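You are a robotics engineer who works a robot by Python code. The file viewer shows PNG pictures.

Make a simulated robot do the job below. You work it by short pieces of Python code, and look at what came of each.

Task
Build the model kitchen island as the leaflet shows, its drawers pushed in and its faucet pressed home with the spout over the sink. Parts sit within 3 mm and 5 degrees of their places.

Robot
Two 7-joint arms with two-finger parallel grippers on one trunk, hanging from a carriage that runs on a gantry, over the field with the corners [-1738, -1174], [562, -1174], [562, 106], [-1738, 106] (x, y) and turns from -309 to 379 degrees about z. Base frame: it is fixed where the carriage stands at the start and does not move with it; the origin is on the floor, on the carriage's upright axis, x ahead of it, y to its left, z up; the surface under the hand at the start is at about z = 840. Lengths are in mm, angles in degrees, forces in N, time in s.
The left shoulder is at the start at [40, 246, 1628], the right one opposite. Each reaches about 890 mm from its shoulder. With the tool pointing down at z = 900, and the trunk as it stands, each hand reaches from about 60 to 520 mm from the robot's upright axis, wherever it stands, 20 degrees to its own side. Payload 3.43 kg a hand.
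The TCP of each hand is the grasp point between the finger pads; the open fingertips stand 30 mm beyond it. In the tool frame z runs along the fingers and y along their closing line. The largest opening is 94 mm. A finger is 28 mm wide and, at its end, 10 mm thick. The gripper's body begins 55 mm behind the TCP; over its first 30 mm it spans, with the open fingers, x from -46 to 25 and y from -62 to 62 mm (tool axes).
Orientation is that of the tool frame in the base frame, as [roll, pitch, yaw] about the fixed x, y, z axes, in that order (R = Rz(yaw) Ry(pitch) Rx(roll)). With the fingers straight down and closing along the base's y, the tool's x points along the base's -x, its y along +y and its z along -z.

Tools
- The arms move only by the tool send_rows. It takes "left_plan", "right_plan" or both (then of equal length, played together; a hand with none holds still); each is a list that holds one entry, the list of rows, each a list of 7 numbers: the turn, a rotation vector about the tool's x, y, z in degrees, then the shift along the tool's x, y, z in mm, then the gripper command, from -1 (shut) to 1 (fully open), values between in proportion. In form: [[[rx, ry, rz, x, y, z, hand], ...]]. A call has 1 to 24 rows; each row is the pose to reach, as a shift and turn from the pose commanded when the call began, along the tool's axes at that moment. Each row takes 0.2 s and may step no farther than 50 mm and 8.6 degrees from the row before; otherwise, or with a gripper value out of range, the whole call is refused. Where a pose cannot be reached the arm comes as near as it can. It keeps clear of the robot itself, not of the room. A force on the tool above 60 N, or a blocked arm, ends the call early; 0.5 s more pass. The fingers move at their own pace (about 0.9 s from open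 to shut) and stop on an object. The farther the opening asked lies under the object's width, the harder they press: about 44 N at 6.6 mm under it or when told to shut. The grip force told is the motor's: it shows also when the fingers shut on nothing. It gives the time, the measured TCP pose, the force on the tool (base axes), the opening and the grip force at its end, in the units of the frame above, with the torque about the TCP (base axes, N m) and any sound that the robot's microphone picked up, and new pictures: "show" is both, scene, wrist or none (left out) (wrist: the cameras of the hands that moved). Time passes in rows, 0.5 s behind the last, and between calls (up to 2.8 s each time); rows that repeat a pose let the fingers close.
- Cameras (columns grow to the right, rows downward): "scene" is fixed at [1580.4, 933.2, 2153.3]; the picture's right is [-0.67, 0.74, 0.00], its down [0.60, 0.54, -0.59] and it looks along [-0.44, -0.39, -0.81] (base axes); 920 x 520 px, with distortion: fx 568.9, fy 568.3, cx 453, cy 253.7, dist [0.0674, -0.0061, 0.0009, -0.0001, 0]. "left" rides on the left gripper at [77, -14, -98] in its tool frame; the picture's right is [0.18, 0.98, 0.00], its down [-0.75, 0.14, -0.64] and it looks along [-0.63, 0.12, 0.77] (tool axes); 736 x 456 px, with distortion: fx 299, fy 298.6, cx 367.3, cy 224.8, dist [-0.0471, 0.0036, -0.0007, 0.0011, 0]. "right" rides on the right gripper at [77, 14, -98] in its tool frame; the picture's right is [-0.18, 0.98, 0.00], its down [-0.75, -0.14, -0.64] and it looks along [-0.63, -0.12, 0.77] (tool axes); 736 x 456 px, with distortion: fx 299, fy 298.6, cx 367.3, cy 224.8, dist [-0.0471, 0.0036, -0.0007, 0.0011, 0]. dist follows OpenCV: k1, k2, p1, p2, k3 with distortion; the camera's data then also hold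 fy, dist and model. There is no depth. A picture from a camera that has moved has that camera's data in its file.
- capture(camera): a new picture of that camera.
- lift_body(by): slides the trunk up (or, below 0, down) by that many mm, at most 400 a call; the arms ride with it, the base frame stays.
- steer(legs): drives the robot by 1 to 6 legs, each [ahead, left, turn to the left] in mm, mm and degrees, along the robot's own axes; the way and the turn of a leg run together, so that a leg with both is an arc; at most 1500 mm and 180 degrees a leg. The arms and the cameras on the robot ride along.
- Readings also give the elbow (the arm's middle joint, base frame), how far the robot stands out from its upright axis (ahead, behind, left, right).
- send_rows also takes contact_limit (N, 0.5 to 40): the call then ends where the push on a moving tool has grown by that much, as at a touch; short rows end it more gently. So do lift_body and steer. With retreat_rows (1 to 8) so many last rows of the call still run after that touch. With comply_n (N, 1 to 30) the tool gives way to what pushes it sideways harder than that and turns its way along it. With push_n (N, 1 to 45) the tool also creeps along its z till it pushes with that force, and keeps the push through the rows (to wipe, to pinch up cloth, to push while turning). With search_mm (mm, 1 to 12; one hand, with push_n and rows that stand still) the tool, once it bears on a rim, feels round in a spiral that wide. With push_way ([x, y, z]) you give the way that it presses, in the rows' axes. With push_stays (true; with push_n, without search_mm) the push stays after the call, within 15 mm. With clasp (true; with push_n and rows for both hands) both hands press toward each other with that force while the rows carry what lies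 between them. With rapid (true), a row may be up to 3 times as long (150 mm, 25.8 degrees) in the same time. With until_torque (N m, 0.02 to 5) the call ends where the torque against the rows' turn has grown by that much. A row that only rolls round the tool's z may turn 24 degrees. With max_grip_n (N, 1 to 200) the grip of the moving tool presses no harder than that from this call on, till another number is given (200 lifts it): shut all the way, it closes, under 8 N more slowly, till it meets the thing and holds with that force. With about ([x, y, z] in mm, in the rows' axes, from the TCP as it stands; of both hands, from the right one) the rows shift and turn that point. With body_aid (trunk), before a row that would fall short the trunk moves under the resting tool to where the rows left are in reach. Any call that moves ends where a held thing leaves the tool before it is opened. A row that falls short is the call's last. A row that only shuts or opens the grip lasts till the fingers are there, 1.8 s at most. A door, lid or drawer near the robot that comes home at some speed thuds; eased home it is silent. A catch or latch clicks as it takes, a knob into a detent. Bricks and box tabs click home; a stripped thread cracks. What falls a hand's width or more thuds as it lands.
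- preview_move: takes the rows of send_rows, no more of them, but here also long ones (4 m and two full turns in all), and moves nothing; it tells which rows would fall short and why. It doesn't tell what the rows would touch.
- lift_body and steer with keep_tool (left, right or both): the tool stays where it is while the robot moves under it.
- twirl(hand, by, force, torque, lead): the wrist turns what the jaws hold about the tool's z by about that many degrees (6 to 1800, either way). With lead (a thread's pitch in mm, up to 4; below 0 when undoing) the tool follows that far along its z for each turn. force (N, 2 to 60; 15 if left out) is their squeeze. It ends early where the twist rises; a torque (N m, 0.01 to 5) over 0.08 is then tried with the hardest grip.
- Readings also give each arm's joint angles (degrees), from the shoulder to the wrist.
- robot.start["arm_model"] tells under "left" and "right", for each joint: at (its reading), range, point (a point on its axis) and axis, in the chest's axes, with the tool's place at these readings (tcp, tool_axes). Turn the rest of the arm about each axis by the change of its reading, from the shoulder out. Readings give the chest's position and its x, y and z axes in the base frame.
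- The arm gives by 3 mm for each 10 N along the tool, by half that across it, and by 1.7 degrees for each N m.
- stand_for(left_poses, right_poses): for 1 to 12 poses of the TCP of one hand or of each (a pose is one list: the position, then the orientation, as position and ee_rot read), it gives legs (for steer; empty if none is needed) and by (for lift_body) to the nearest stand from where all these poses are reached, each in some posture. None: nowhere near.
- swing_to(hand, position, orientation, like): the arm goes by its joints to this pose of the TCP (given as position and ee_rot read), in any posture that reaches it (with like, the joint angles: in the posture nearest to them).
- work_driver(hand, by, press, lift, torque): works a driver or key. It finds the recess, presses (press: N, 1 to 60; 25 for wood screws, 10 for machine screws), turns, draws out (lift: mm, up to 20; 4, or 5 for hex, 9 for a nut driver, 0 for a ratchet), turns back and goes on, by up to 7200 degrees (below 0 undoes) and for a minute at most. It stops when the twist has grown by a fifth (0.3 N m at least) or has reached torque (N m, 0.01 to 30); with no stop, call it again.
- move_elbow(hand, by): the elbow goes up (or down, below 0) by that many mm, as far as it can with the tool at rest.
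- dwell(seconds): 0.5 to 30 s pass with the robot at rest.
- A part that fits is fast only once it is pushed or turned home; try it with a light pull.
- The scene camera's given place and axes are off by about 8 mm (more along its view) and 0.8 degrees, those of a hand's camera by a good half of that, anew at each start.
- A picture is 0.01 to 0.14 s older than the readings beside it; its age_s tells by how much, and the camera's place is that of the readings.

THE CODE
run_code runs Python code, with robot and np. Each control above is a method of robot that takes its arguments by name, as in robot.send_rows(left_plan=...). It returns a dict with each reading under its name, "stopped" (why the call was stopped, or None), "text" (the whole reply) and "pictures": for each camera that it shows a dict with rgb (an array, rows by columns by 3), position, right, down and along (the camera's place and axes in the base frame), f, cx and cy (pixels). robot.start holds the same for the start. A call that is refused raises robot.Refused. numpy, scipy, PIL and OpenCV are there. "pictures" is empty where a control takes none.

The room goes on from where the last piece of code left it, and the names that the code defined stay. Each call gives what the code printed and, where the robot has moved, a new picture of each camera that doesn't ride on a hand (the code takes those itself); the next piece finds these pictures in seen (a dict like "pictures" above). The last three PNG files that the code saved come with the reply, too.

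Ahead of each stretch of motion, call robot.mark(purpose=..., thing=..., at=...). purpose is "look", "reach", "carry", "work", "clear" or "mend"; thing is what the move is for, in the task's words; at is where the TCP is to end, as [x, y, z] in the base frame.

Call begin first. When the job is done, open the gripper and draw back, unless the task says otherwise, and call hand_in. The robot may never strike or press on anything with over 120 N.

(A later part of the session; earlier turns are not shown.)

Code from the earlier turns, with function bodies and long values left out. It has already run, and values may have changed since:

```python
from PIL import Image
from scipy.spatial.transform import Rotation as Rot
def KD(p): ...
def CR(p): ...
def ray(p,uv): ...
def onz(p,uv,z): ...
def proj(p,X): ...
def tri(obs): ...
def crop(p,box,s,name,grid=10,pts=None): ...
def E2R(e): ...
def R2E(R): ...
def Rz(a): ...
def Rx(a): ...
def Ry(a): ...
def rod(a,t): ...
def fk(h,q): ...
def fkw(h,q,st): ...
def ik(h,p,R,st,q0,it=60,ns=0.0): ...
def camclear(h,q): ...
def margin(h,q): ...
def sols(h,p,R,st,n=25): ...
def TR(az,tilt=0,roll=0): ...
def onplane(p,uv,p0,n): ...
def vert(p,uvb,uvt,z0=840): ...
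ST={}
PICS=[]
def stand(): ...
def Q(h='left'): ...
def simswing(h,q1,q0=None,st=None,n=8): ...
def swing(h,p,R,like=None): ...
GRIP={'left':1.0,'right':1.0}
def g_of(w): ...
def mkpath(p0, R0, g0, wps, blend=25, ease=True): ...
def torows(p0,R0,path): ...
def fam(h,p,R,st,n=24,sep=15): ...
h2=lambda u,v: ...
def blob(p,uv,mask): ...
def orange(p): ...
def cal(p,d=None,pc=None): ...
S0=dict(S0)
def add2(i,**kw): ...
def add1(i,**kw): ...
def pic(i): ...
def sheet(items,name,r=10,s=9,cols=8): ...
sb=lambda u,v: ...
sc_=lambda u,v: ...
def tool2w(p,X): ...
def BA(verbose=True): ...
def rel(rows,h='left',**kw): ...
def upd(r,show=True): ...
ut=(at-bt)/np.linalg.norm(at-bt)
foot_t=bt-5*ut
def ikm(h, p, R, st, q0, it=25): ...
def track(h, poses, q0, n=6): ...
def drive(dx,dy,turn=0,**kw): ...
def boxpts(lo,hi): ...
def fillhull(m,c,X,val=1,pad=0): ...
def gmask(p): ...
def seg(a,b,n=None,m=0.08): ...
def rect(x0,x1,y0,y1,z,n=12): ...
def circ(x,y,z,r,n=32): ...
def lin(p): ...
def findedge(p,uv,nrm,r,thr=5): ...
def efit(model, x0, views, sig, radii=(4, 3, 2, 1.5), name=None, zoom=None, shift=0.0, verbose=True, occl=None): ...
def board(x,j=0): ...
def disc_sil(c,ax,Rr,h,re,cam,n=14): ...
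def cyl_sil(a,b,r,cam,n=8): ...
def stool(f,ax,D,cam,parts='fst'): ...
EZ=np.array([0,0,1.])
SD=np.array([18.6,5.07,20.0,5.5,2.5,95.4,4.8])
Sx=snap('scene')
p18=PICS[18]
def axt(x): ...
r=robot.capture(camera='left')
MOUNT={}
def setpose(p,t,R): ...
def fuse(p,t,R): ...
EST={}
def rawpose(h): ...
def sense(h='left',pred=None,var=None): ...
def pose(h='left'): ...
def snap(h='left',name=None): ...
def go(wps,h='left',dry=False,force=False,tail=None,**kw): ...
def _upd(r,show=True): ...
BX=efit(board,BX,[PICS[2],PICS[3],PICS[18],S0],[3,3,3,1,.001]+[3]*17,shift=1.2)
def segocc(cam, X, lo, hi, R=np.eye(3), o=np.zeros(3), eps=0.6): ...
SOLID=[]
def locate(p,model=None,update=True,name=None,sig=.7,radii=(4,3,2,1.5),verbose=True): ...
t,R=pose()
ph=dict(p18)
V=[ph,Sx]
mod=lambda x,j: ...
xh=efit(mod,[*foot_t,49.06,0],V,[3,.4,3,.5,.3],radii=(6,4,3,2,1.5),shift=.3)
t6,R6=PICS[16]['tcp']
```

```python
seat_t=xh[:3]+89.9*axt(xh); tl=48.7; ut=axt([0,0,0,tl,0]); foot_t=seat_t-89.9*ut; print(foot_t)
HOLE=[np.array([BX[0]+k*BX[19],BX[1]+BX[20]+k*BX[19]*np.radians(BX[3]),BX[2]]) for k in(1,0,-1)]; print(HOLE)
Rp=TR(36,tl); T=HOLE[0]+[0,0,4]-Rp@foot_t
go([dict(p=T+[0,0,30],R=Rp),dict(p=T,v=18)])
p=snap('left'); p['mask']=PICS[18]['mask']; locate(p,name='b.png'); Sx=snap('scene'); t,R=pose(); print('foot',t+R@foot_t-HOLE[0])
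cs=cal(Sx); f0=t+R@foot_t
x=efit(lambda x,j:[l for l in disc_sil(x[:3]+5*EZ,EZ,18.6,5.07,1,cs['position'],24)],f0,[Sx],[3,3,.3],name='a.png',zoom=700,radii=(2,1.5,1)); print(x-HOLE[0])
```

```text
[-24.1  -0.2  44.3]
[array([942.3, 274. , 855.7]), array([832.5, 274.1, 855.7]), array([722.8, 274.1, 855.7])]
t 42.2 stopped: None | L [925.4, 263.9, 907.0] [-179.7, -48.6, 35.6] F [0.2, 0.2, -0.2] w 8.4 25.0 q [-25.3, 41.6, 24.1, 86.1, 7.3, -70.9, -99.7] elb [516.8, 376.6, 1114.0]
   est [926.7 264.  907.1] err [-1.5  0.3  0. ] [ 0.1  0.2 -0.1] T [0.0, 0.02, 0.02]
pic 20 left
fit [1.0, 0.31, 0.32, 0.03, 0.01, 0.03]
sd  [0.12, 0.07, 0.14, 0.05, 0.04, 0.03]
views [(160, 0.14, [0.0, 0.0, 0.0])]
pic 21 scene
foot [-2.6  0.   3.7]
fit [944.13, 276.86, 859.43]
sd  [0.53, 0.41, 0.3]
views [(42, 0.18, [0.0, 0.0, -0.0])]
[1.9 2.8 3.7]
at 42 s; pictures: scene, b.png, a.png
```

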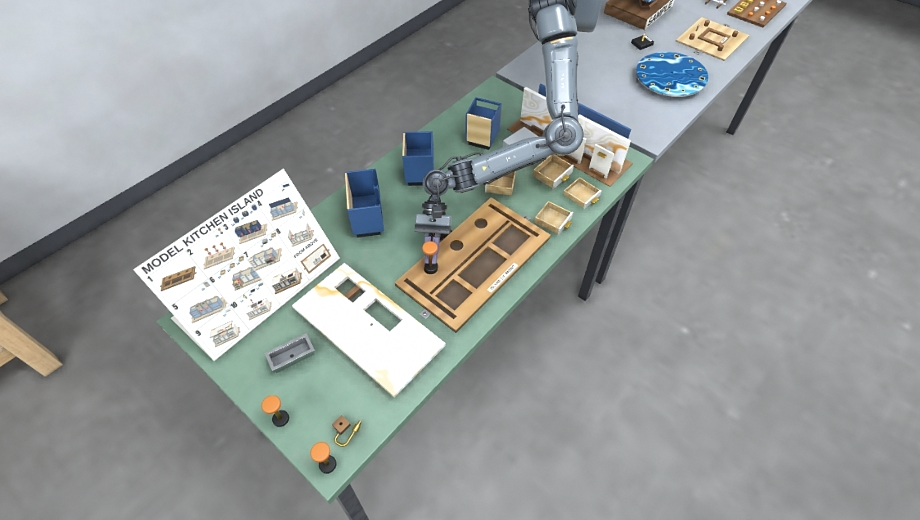

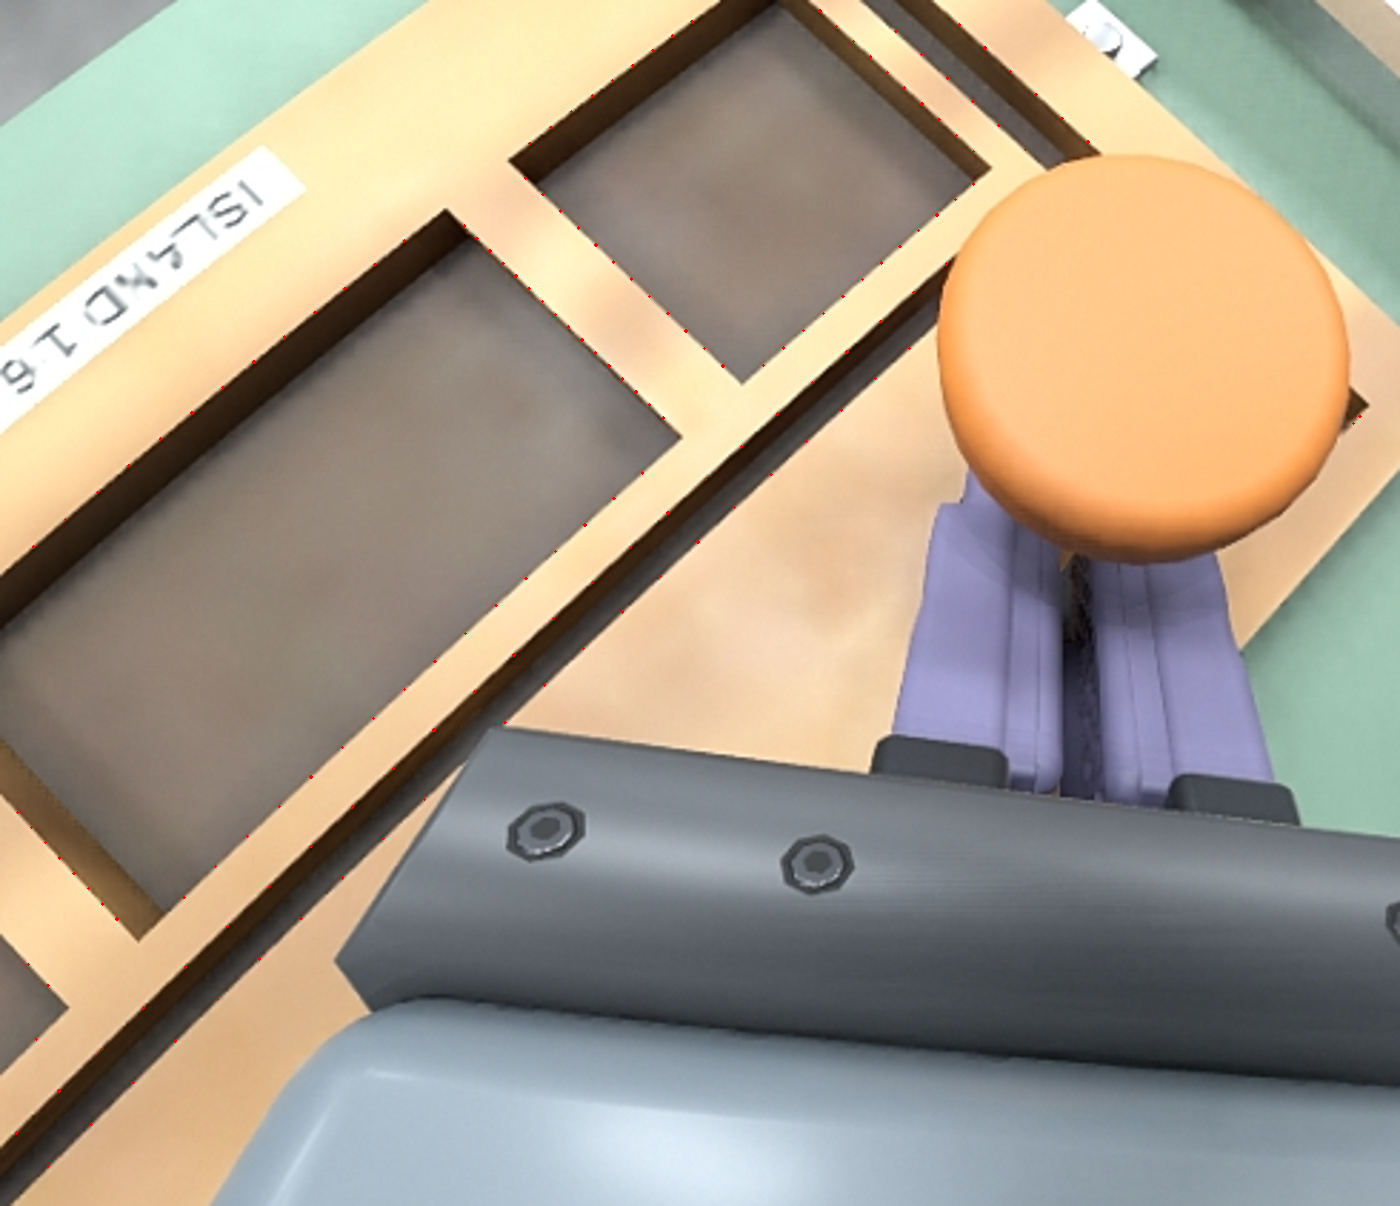

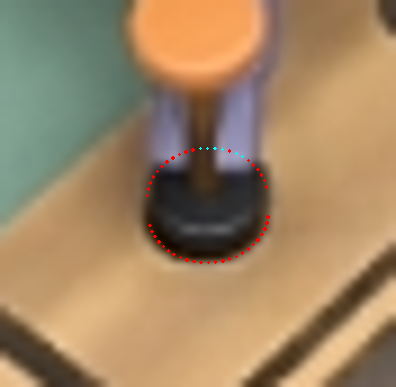

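```python
T=HOLE[0]-Rp@foot_t
r=go([dict(p=T+[0,0,3],R=Rp,n=1.5),dict(p=T+[0,0,-13],v=3,sm=1)],contact_limit=4)
p=snap('left'); p['mask']=PICS[18]['mask']; locate(p); t,R=pose(); print('foot',t+R@foot_t-HOLE[0]); Sx=snap('scene'); crop(Sx,(405,235,455,285),14,'a.png')
```

```text
t 43.6 stopped: stopped in row 5 (left hand): the force on the tool changed by as much as was asked; the commanded pose now lies on the row's line, as far along as the tool got | L [929.2, 263.5, 904.0] [179.7, -48.8, 36.4] F [0.2, 0.3, 0.0] w 8.4 24.7 q [-24.4, 41.8, 23.4, 84.8, 7.3, -70.5, -99.3] elb [520.4, 371.7, 1115.6]
   est [929.8 264.3 903.9] err [ 1.5  0.6 13.8] [-0.1 -0.1  0.2] T [0.02, -0.01, 0.02]
pic 22 left
fit [0.33, 0.68, 0.22, 0.02, -0.03, -0.03]
sd  [0.12, 0.07, 0.14, 0.05, 0.04, 0.03]
views [(151, 0.17, [0.0, 0.0, 0.0])]
foot [ 1.2 -0.1  0.6]
pic 23 scene
at 44 s; pictures: scene, a.png
```

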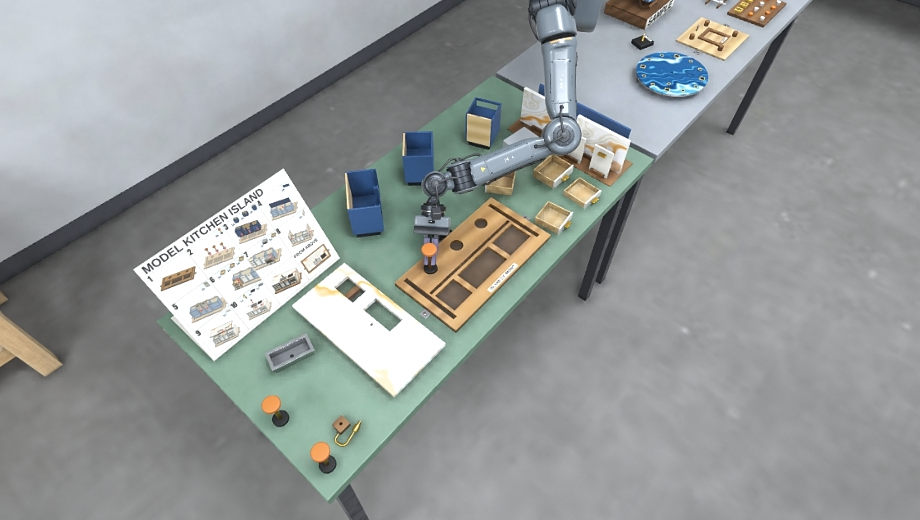

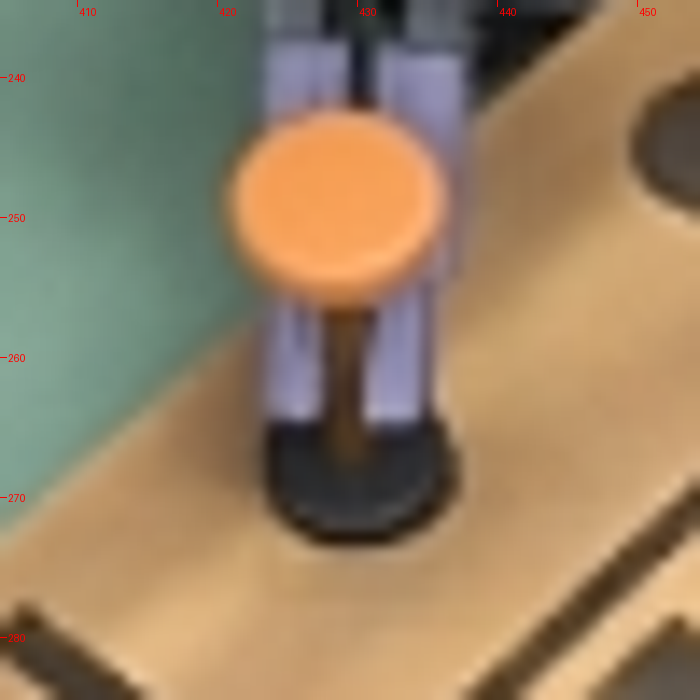

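```python
def search(mm=3,push=8,way=(0,0,-1),n=1,h='left'):
    t,R=pose(h); w=R.T@np.array(way,float)
    r=rel([[0,0,0,0,0,0,GRIP[h]]]*n,h=h,push_n=push,search_mm=mm,push_way=[float(x) for x in w]); return r
robot.mark(purpose='work',thing='stool 1 into its recess',at=list(T+[0,0,-6]))
r=search(3,7)
p=snap('left'); p['mask']=PICS[18]['mask']; locate(p); t,R=pose(); print('foot',t+R@foot_t-HOLE[0]); Sx=snap('scene'); crop(Sx,(405,235,455,285),14,'a.png')
```

```text
t 46.8 stopped: stopped in row 1 (left hand): it sank and bears again, or is held from two sides; the commanded pose is now the measured one | L [927.9, 264.1, 893.9] [-179.6, -48.9, 36.3] F [-0.3, 0.2, 1.0] w 8.4 24.3 q [-24.0, 42.4, 21.5, 83.4, 8.0, -70.0, -98.2] elb [522.6, 370.4, 1117.4]
    left_mean force : [-2.88, -0.07, 4.54]
    the left tool went since the first touch : [-1.2, 0.2, -8.8]
   T [-0.01, 0.0, -0.01]
pic 24 left
fit [-0.17, 0.6, -0.13, 0.02, 0.02, 0.03]
sd  [0.11, 0.07, 0.14, 0.05, 0.04, 0.03]
views [(142, 0.17, [-0.0, 0.0, -0.0])]
foot [-0.   0.5 -8.5]
pic 25 scene
at 47 s; pictures: scene, a.png
```

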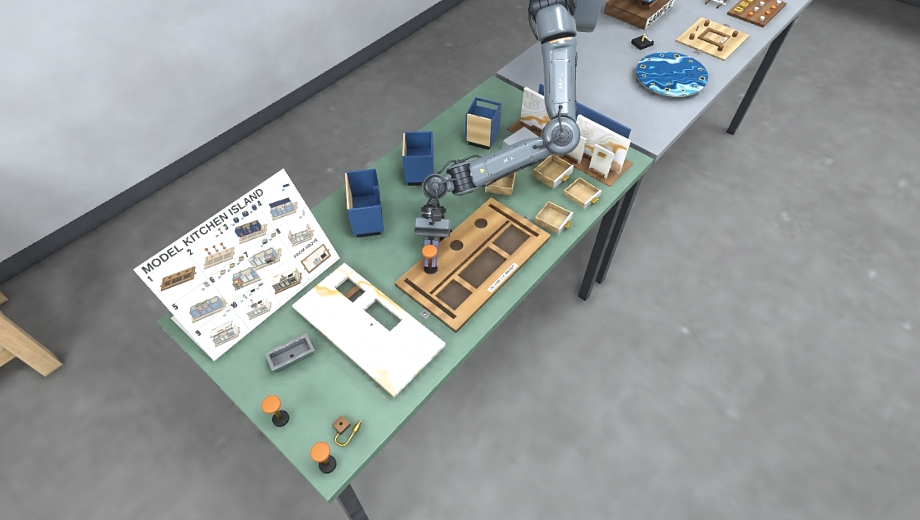

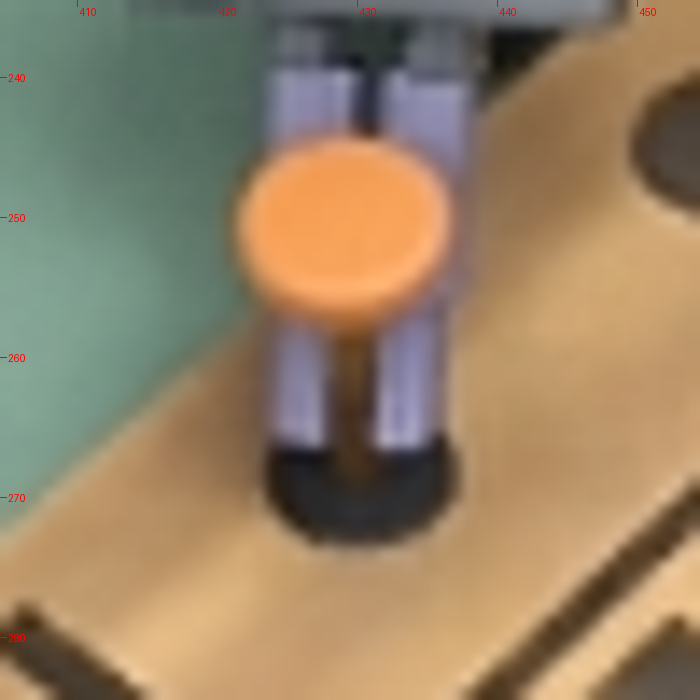

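```python
t,R=pose(); SOLID.append(((922,254,848),(963,295,944)))
robot.mark(purpose='clear',thing='stool 1',at=[880,232,1000])
go([dict(p=t,g=g_of(32),n=2),dict(p=t-65*R[:,2],v=30),dict(p=[885,228,1000],R=TR(35,48.7))])
p=snap('left','a.png'); 
Rg=TR(35,48.7); F1=np.array([1485.2,296.3,841]); G=F1-Rg@foot_t; pre=G-62*Rg[:,2]
robot.mark(purpose='reach',thing='stool 2',at=list(G))
s=stand(); drive(559-s[0],102-s[1],-0.7)
go([dict(p=pre,R=Rg)])
p=snap('left','l.png')
```

```text
t 49.1 stopped: None | L [885.3, 226.7, 1001.4] [-179.8, -48.3, 35.0] F [0.5, -0.1, -0.5] w 31.5 0.0 q [-29.5, 40.1, 32.0, 106.1, 4.8, -86.9, -102.9] elb [504.7, 390.3, 1120.9]
   est [ 885.1  227.1 1001.3] err [ 0.1 -0.9  1.3] [-0.1  0.4  0.1] T [0.0, 0.03, 0.01]
pic 26 left
t 52.1 stopped: None | L [1322.9, 216.7, 1000.9] [-179.8, -48.5, 34.1] F [0.1, 0.5, 0.2] w 31.5 0.1 q [-29.6, 40.2, 31.9, 106.0, 4.8, -86.9, -102.8] elb [944.0, 382.5, 1118.7]
   stand [ 558.4   99.3  -60.3 1348.6]
t 53.5 stopped: None | L [1431.2, 258.6, 927.9] [-180.0, -48.7, 35.0] F [0.8, 0.1, 0.9] w 31.5 0.0 q [-14.4, 45.8, 24.8, 73.0, 1.2, -66.8, -101.7] elb [995.4, 336.8, 1122.6]
   est [1431.8  258.8  928.3] err [-1.  -0.7 -1. ] [ 0.1 -0.1  0. ] T [0.0, 0.01, -0.03]
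pic 27 left
at 53 s; pictures: scene, a.png, l.png
```

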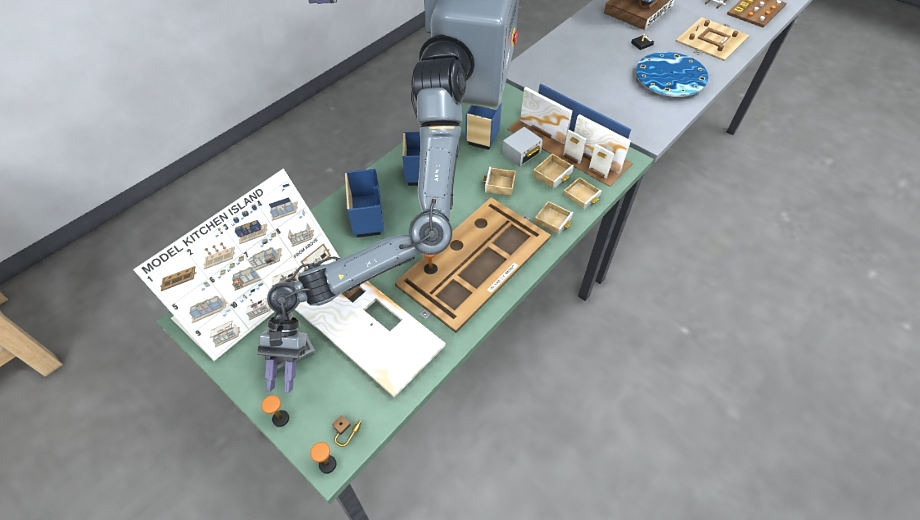

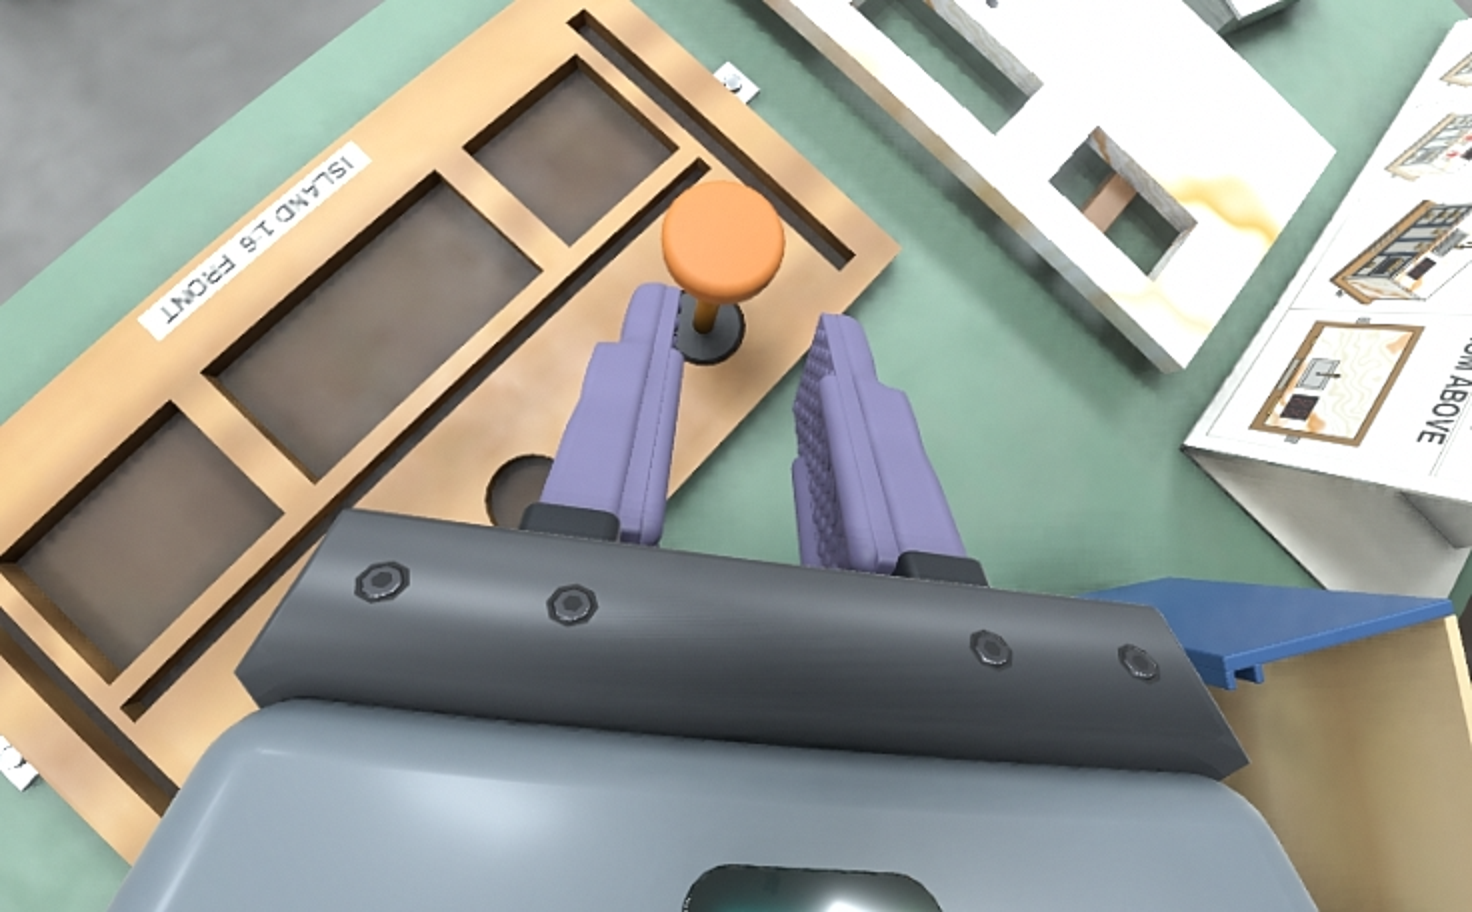

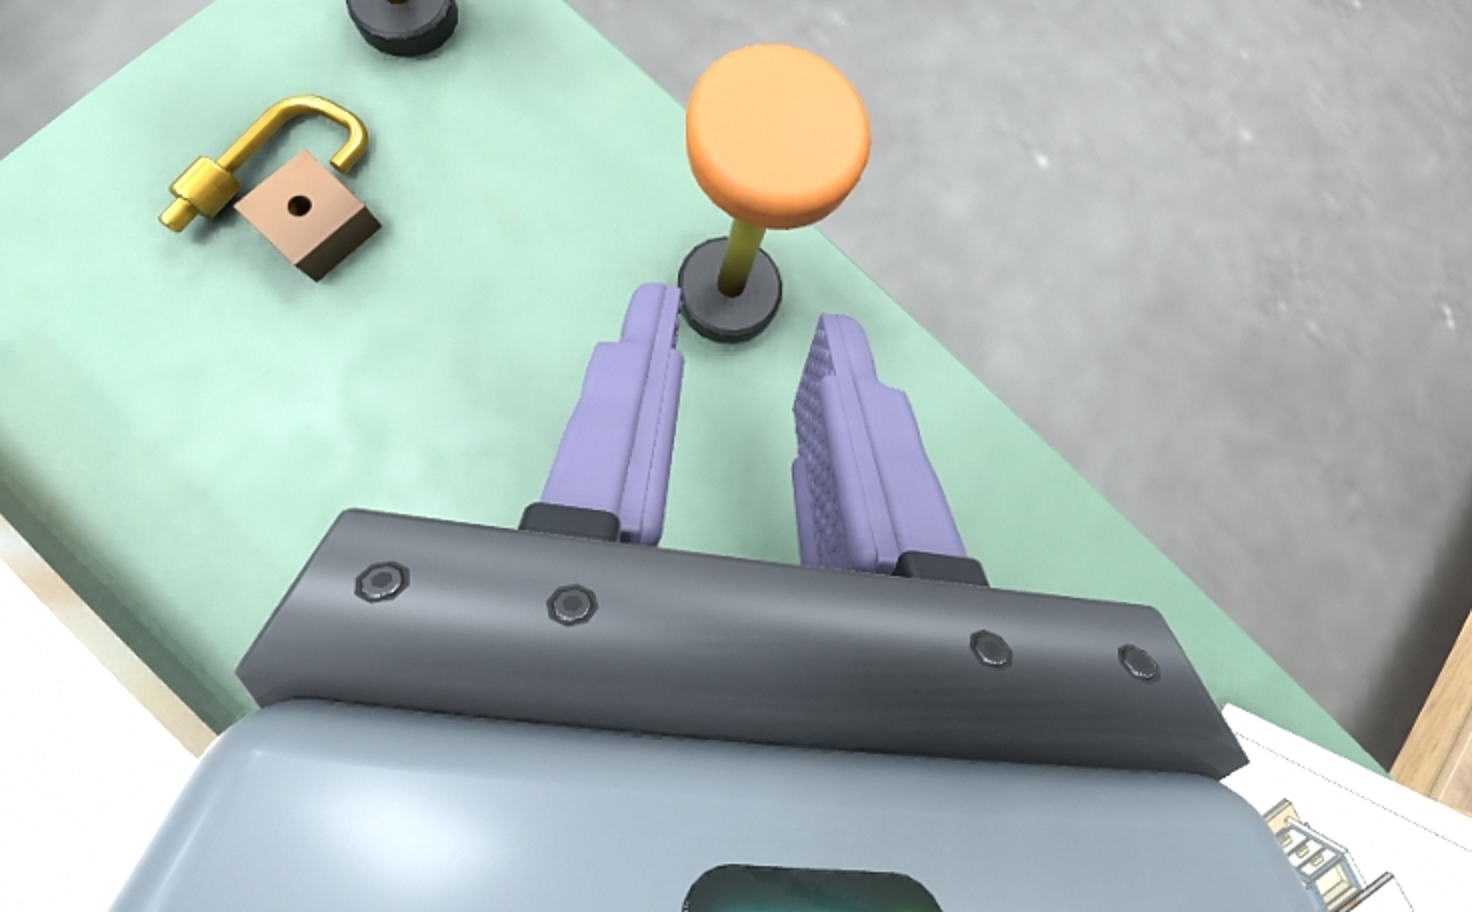

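```python
def fitstool(p,F,name=None):
    c=cal(p); return efit(lambda x,j:stool(x[:3],EZ,SD,c['position'],'fs'),F,[p],[3,3,1.],radii=(8,5,3,2,1.5),name=name,zoom=600)
def grabstool(F,Rg):
    G=F-Rg@foot_t
    r=go([dict(p=G-40*Rg[:,2],R=Rg,v=25),dict(p=G,v=18)])
    rel([[0,0,0,0,0,0,-1]],max_grip_n=25)
    p=snap('left'); t,R=pose(); pp=dict(p); pp['w']=300; c=cal(pp); u_=R.T@EZ
    x=efit(lambda x,j:disc_sil(t+R@x[:3],EZ,20,5.5,2.5,c['position'],20),seat_t,[pp],[5,5,5],radii=(12,8,6,4,2,1.5),name='a.png',zoom=500)
    print('foot_t',x-89.9*u_,'foot world',t+R@(x-89.9*u_)); return x-89.9*u_,u_
F1=fitstool(PICS[27],F1)
foot2,u2=grabstool(F1,Rg)
```

```text
fit [1484.51, 296.58, 842.06]
sd  [0.17, 0.11, 0.25]
views [(49, 0.22, [-0.0, -0.0, 0.0])]
t 55.2 stopped: None | L [1470.8, 285.1, 891.5] [179.9, -48.4, 35.0] F [-0.3, -0.4, 0.2] w 31.5 0.0 q [-4.5, 48.6, 18.7, 53.8, -0.2, -54.8, -101.6] elb [1026.3, 304.6, 1129.2]
   est [1470.7  286.2  891.1] err [ 0.3 -0.2  1.7] [-0.2  0.2 -0. ] T [0.02, -0.01, -0.02]
t 56.7 stopped: None | L [1470.9, 285.1, 891.2] [179.9, -48.4, 35.0] F [0.4, -0.5, -0.6] w 8.4 26.8 q [-4.4, 48.6, 18.7, 53.7, -0.2, -54.8, -101.6] elb [1026.3, 304.6, 1129.2]
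    left_mean force : [-0.03, 0.15, -0.04]
   T [0.01, 0.0, 0.01]
pic 28 left
fit [41.2, -0.31, -13.76]
sd  [0.05, 0.05, 0.11]
views [(40, 0.19, [-0.0, -0.0, -0.0])]
foot_t [-26.   -0.4  45.9] foot world [1484.7  296.1  841.8]
at 57 s; pictures: scene, a.png
```

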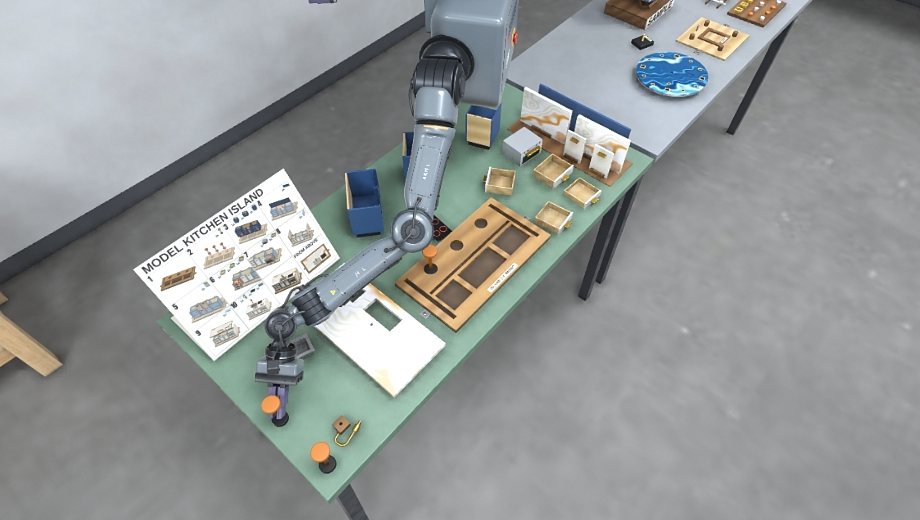

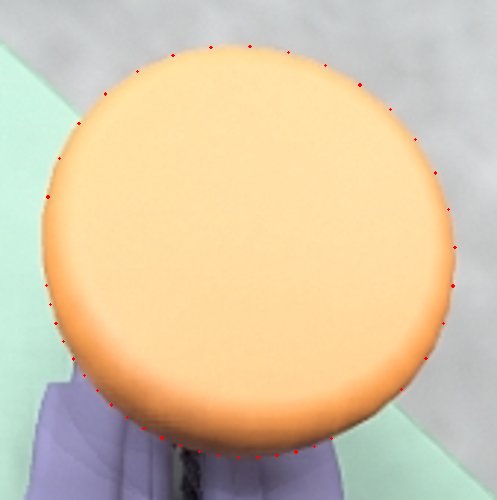

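```python
def upright(u_,az):
    R=TR(az,48.7); v=R@u_; ax=np.cross(v,EZ); return Rot.from_rotvec(ax).as_matrix()@R
def overhole(k,ft,Rp):
    T=HOLE[k]+[0,0,3.5]-Rp@ft
    go([dict(p=T+[0,0,35],R=Rp),dict(p=T,v=18)])
    p=snap('left'); p['mask']=PICS[18]['mask']; locate(p); t,R=pose(); e=t+R@ft-HOLE[k]; print('foot',e); return e
Rp=upright(u2,35); t,R=pose()
robot.mark(purpose='carry',thing='stool 2 to its recess',at=list(HOLE[1]-Rp@foot2-[0,0,8]))
go([dict(p=t+[0,0,30],v=25),dict(p=[1345,264,1020],R=Rp)])
drive(-527,0)
snap('left')
e=overhole(1,foot2,Rp)
```

```text
t 58.5 stopped: None | L [1343.2, 265.2, 1018.1] [179.8, -48.4, 35.0] F [-0.4, 0.8, -0.6] w 8.4 26.9 q [-29.3, 36.6, 42.9, 104.1, -5.1, -83.4, -103.8] elb [929.2, 387.3, 1112.0]
   est [1343.7  265.1 1018.4] err [-1.3  1.1 -1.6] [-0.1 -0.  -0.1] T [0.01, 0.03, -0.01]
t 62.0 stopped: None | L [799.8, 266.2, 1017.4] [179.9, -48.4, 34.9] F [0.2, -0.1, 0.1] w 8.4 26.4 q [-29.3, 36.6, 42.8, 104.0, -5.1, -83.4, -103.8] elb [386.4, 392.0, 1108.7]
   stand [  15.1  101.1  -60.4 1348.2]
pic 29 left
t 63.7 stopped: None | L [819.4, 262.8, 907.1] [-179.8, -48.4, 35.1] F [-0.9, 1.3, -0.4] w 8.3 27.7 q [-27.6, 42.7, 25.7, 86.7, 1.7, -70.9, -93.8] elb [414.3, 382.4, 1121.4]
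   est [819.7 263.5 908.2] err [ 0.9 -0.5 -1. ] [0.2 0.1 0.2] T [-0.04, 0.02, 0.0]
pic 30 left
fit [0.27, 0.95, -0.32, -0.02, 0.03, 0.01]
sd  [0.1, 0.06, 0.12, 0.05, 0.04, 0.02]
views [(169, 0.1, [0.0, 0.0, -0.0])]
foot [ 0.6 -1.2  2.8]
at 64 s; pictures: scene
```

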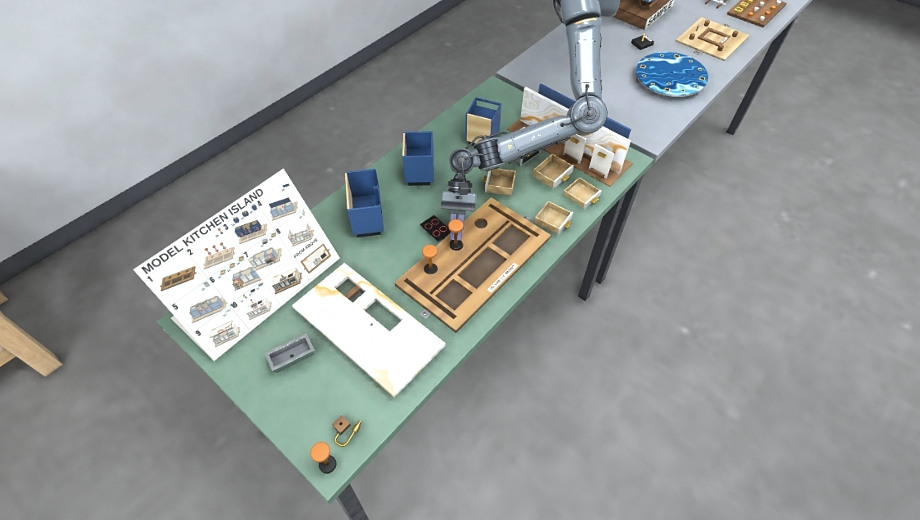

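```python
def seatstool(k,ft,Rp):
    T=HOLE[k]-Rp@ft
    r=go([dict(p=T+[0,0,2.5],R=Rp,n=1.5),dict(p=T+[0,0,-11],v=3,sm=1)],contact_limit=4)
    t,R=pose(); e=t+R@ft-HOLE[k]; print('foot',e)
    if e[2]>-6:
        search(3,7)
    p=snap('left'); p['mask']=PICS[18]['mask']; locate(p); t,R=pose(); e=t+R@ft-HOLE[k]; print('foot',e); return e
e=seatstool(1,foot2,Rp)
```

```text
t 65.7 stopped: stopped in row 7 (left hand): the force on the tool changed by as much as was asked; the commanded pose now lies on the row's line, as far along as the tool got | L [818.6, 263.5, 900.5] [179.6, -48.1, 35.3] F [-0.6, 0.6, 1.2] w 8.3 27.4 q [-27.6, 42.4, 25.2, 85.9, 1.8, -69.4, -93.3] elb [410.3, 381.0, 1120.0]
   est [818.5 264.  900.5] err [-0.3 -0.   5.8] [-0.4  0.  -0. ] T [-0.03, -0.04, -0.04]
foot [-0.3 -0.3 -5.3]
t 76.7 stopped: stopped in row 1 (left hand): it sank and bears again, or is held from two sides; the commanded pose is now the measured one | L [814.8, 265.9, 900.0] [177.5, -48.7, 36.0] F [2.9, -2.2, -0.3] w 8.6 26.2 q [-29.8, 42.5, 25.5, 87.2, 1.7, -68.1, -91.4] elb [409.0, 389.0, 1127.0]
    left_mean force : [-0.39, 0.39, 6.32]
    the left tool went since the first touch : [-3.3, 2.4, 0.3]
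   T [-0.14, -0.08, -0.09]
pic 31 left
fit [-0.09, 0.54, 0.5, 0.04, 0.02, -0.02]
sd  [0.1, 0.06, 0.14, 0.05, 0.04, 0.03]
views [(149, 0.12, [-0.0, 0.0, 0.0])]
foot [-2.5  0.6 -5.4]
at 77 s; pictures: scene
```

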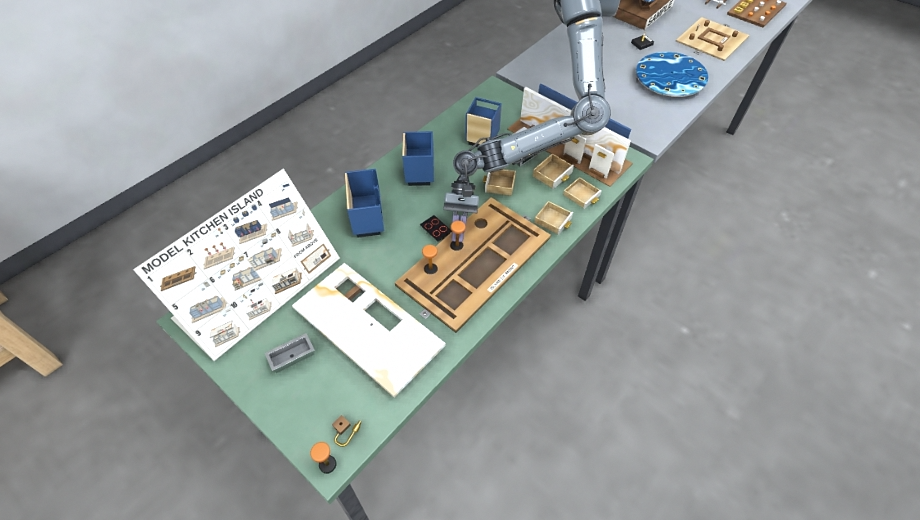

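```python
p26=PICS[26]; locate(p26,update=False)
c=cal(p26); x=efit(lambda x,j:disc_sil(x[:3],EZ,20,5.5,2.5,c['position'],20),[942.3,274,939],[p26],[.4,.4,5],radii=(5,3,2,1.5)); print('stool 1 bottom rel. board',x[2]-89.9-BX[2])
p=PICS[31]; t,R=pose(); pp=dict(p); pp['w']=300; pp.pop('mask'); c=cal(pp)
x=efit(lambda x,j:disc_sil(t+R@x[:3],EZ,20,5.5,2.5,c['position'],20),seat_t,[pp],[5,5,5],radii=(12,8,6,4,2,1.5)); print('stool 2 seat',t+R@x-HOLE[1]-[0,0,89.9])
crop(p26,(200,190,320,290),10,'a.png',10,pts=[q for d in(0,6,8) for q in proj(cal(p26),circ(*HOLE[1][:2],BX[2]-d,19.2,40))])
crop(p,(0,0,736,456),2,'l.png',0)
crop(PICS[29],(0,0,736,456),2,'b.png',0)
```

```text
fit [-0.63, -0.01, -0.3, -0.01, -0.0, -0.01]
sd  [0.18, 0.13, 0.15, 0.05, 0.03, 0.03]
views [(281, 0.08, [-0.0, -0.0, -0.0])]
fit [941.28, 273.89, 938.57]
sd  [0.25, 0.15, 0.53]
views [(36, 0.14, [-0.0, -0.0, -0.0])]
stool 1 bottom rel. board -7.075114654586173
fit [43.94, -1.01, -16.08]
sd  [0.12, 0.06, 0.2]
views [(31, 0.36, [-0.0, 0.0, 0.0])]
stool 2 seat [-4.6  3.  -1.9]
at 77 s; pictures: a.png, l.png, b.png
```

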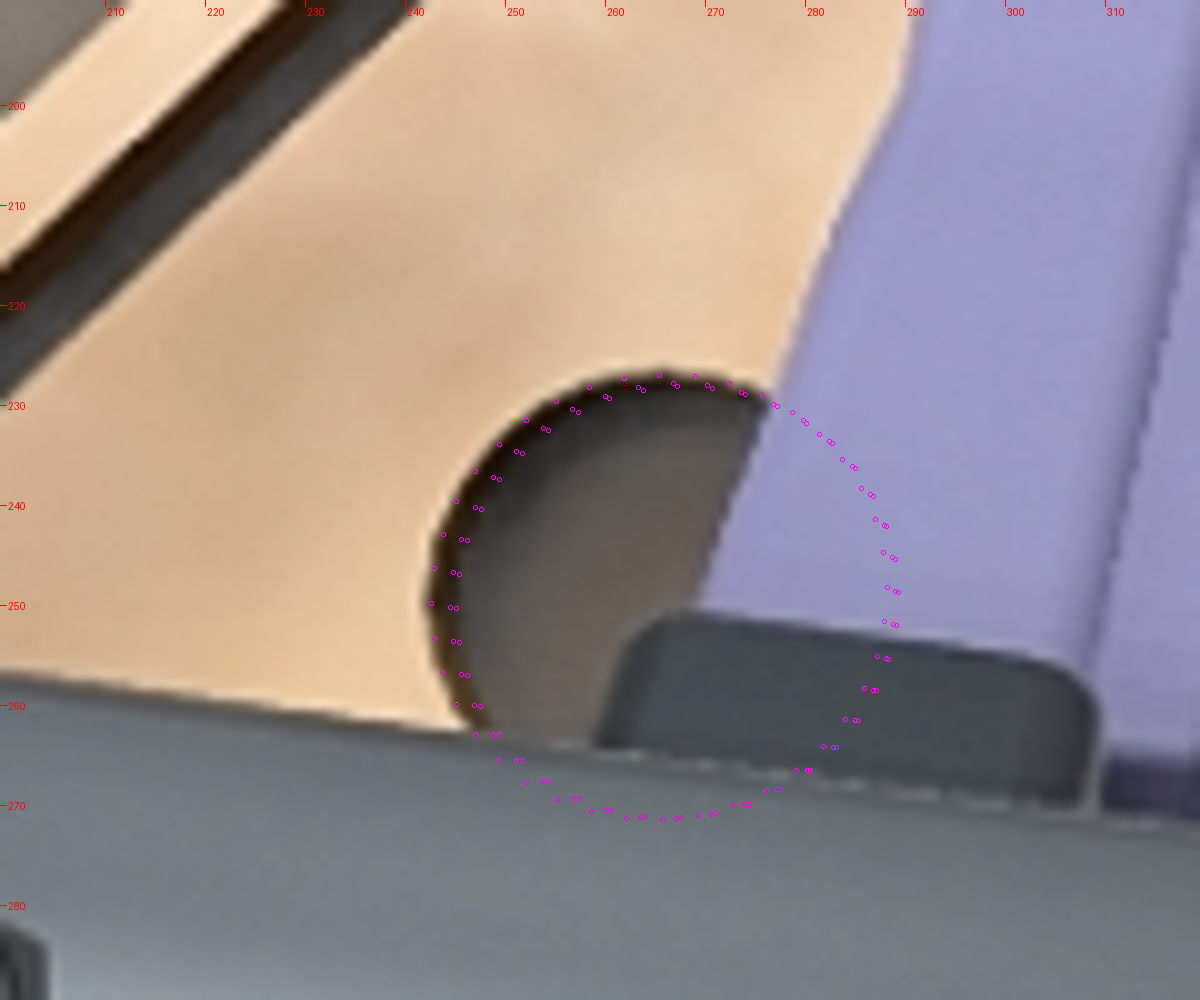

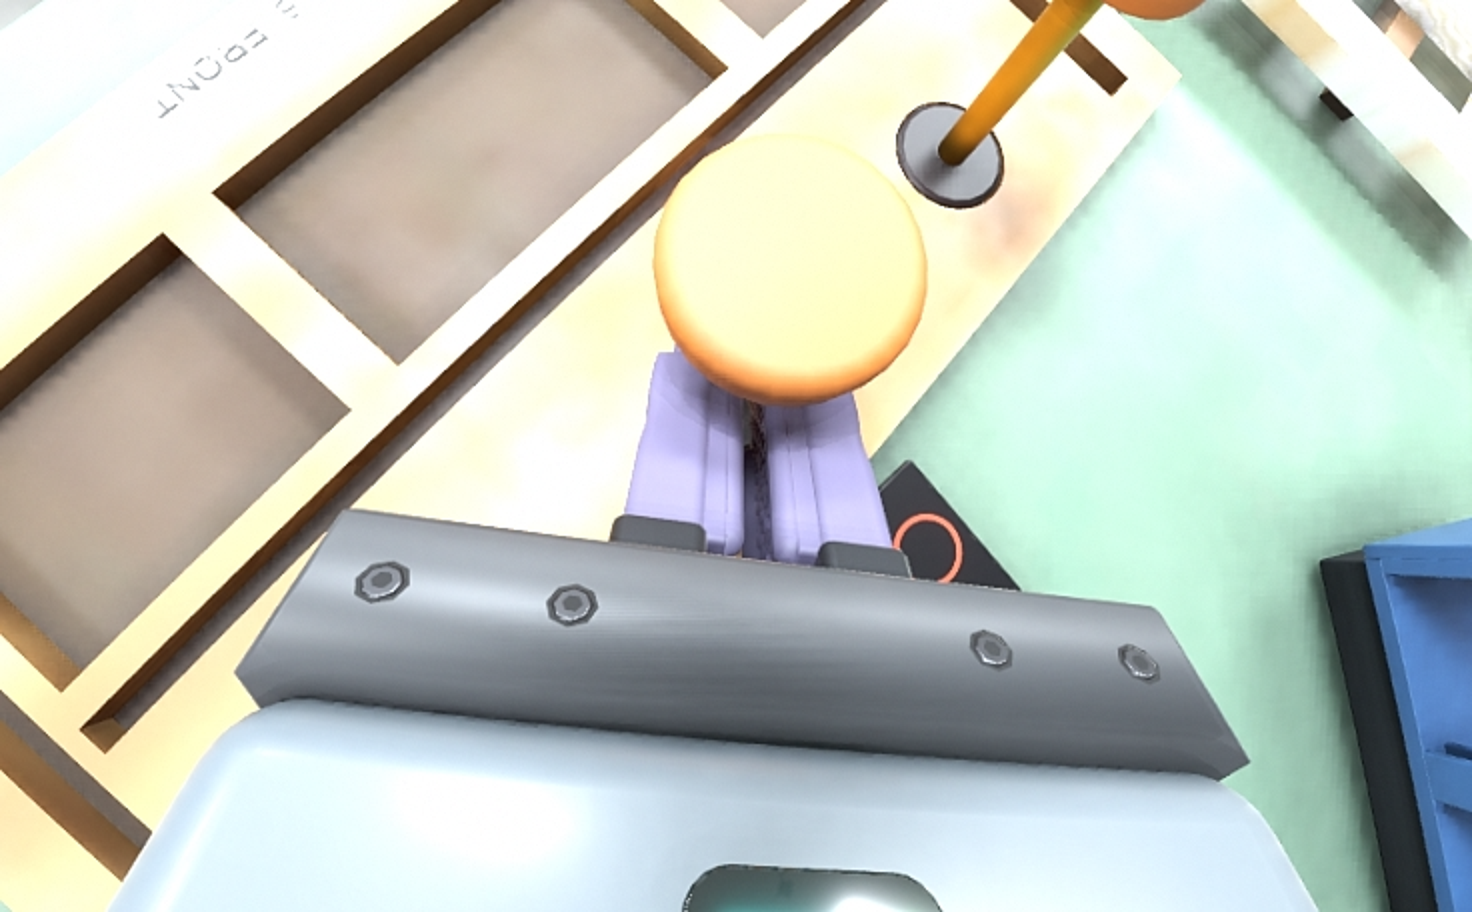

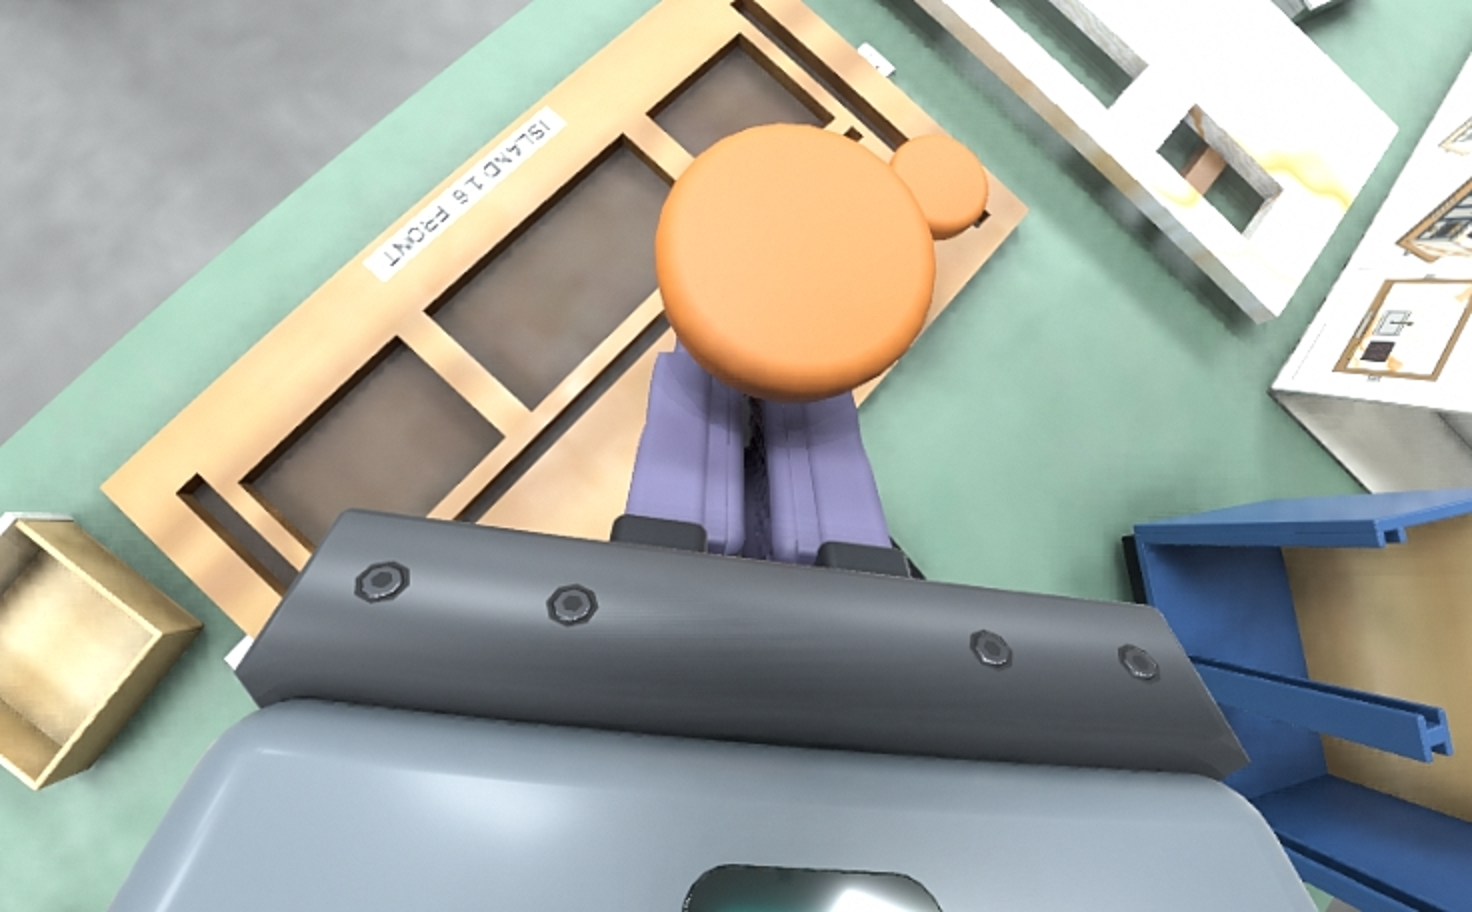

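```python
t,R=pose(); SOLID.append(((812,254,848),(853,295,944)))
robot.mark(purpose='clear',thing='stool 2',at=[775,232,1005])
go([dict(p=t,g=g_of(32),n=2),dict(p=t-65*R[:,2],v=30),dict(p=[785,240,1008],R=TR(30,48.7))])
p=snap('left','a.png'); locate(p)
c=cal(p); x=efit(lambda x,j:disc_sil(x[:3],EZ,20,5.5,2.5,c['position'],20),[832.5,274,938],[p],[2,2,2],radii=(5,3,2,1.5)); print('stool 2',x-[0,0,89.9]-HOLE[1])
Rg=TR(26,48.7); F3=np.array([1481.8,459.3,841.5]); G=F3-Rg@foot_t; pre=G-62*Rg[:,2]
robot.mark(purpose='reach',thing='stool 3',at=list(G))
s=stand(); drive(563-s[0],104-s[1],0)
go([dict(p=pre+[-25,-30,25],R=Rg),dict(p=pre)])
p=snap('left','l.png')
```

```text
t 79.2 stopped: None | L [784.9, 241.8, 1007.2] [-179.3, -48.7, 29.9] F [-0.6, 0.9, 0.2] w 31.6 0.2 q [-31.8, 37.1, 39.8, 107.0, -7.5, -82.1, -99.8] elb [384.4, 397.0, 1115.1]
   est [ 784.9  241.5 1007.8] err [-0.1  1.5 -0.2] [0.4 0.2 0.4] T [-0.04, 0.01, 0.0]
pic 32 left
fit [-0.23, 0.3, 1.26, 0.01, -0.07, -0.02]
sd  [0.22, 0.15, 0.19, 0.05, 0.05, 0.03]
views [(232, 0.06, [-0.0, 0.0, 0.0])]
fit [830.41, 274.61, 939.27]
sd  [0.29, 0.13, 0.61]
views [(31, 0.14, [-0.0, 0.0, 0.0])]
stool 2 [-2.1  0.5 -6.4]
t 82.7 stopped: None | L [1327.3, 251.2, 1006.8] [-179.3, -48.7, 30.5] F [-0.1, 0.8, -0.6] w 31.6 0.0 q [-32.0, 37.1, 39.8, 107.0, -7.5, -82.0, -99.7] elb [922.5, 401.8, 1115.7]
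   stand [ 559.4  102.9  -59.9 1348.8]
t 84.5 stopped: None | L [1422.0, 430.3, 928.4] [-179.5, -48.8, 25.7] F [0.2, 0.4, -0.3] w 31.6 0.1 q [-31.7, 40.6, 50.8, 70.2, -13.0, -44.4, -110.0] elb [943.3, 407.1, 1130.9]
   est [1422.3  430.8  928.6] err [-2.  -0.3 -1.1] [0.4 0.1 0.1] T [0.02, 0.01, -0.01]
pic 33 left
at 84 s; pictures: scene, a.png, l.png
```

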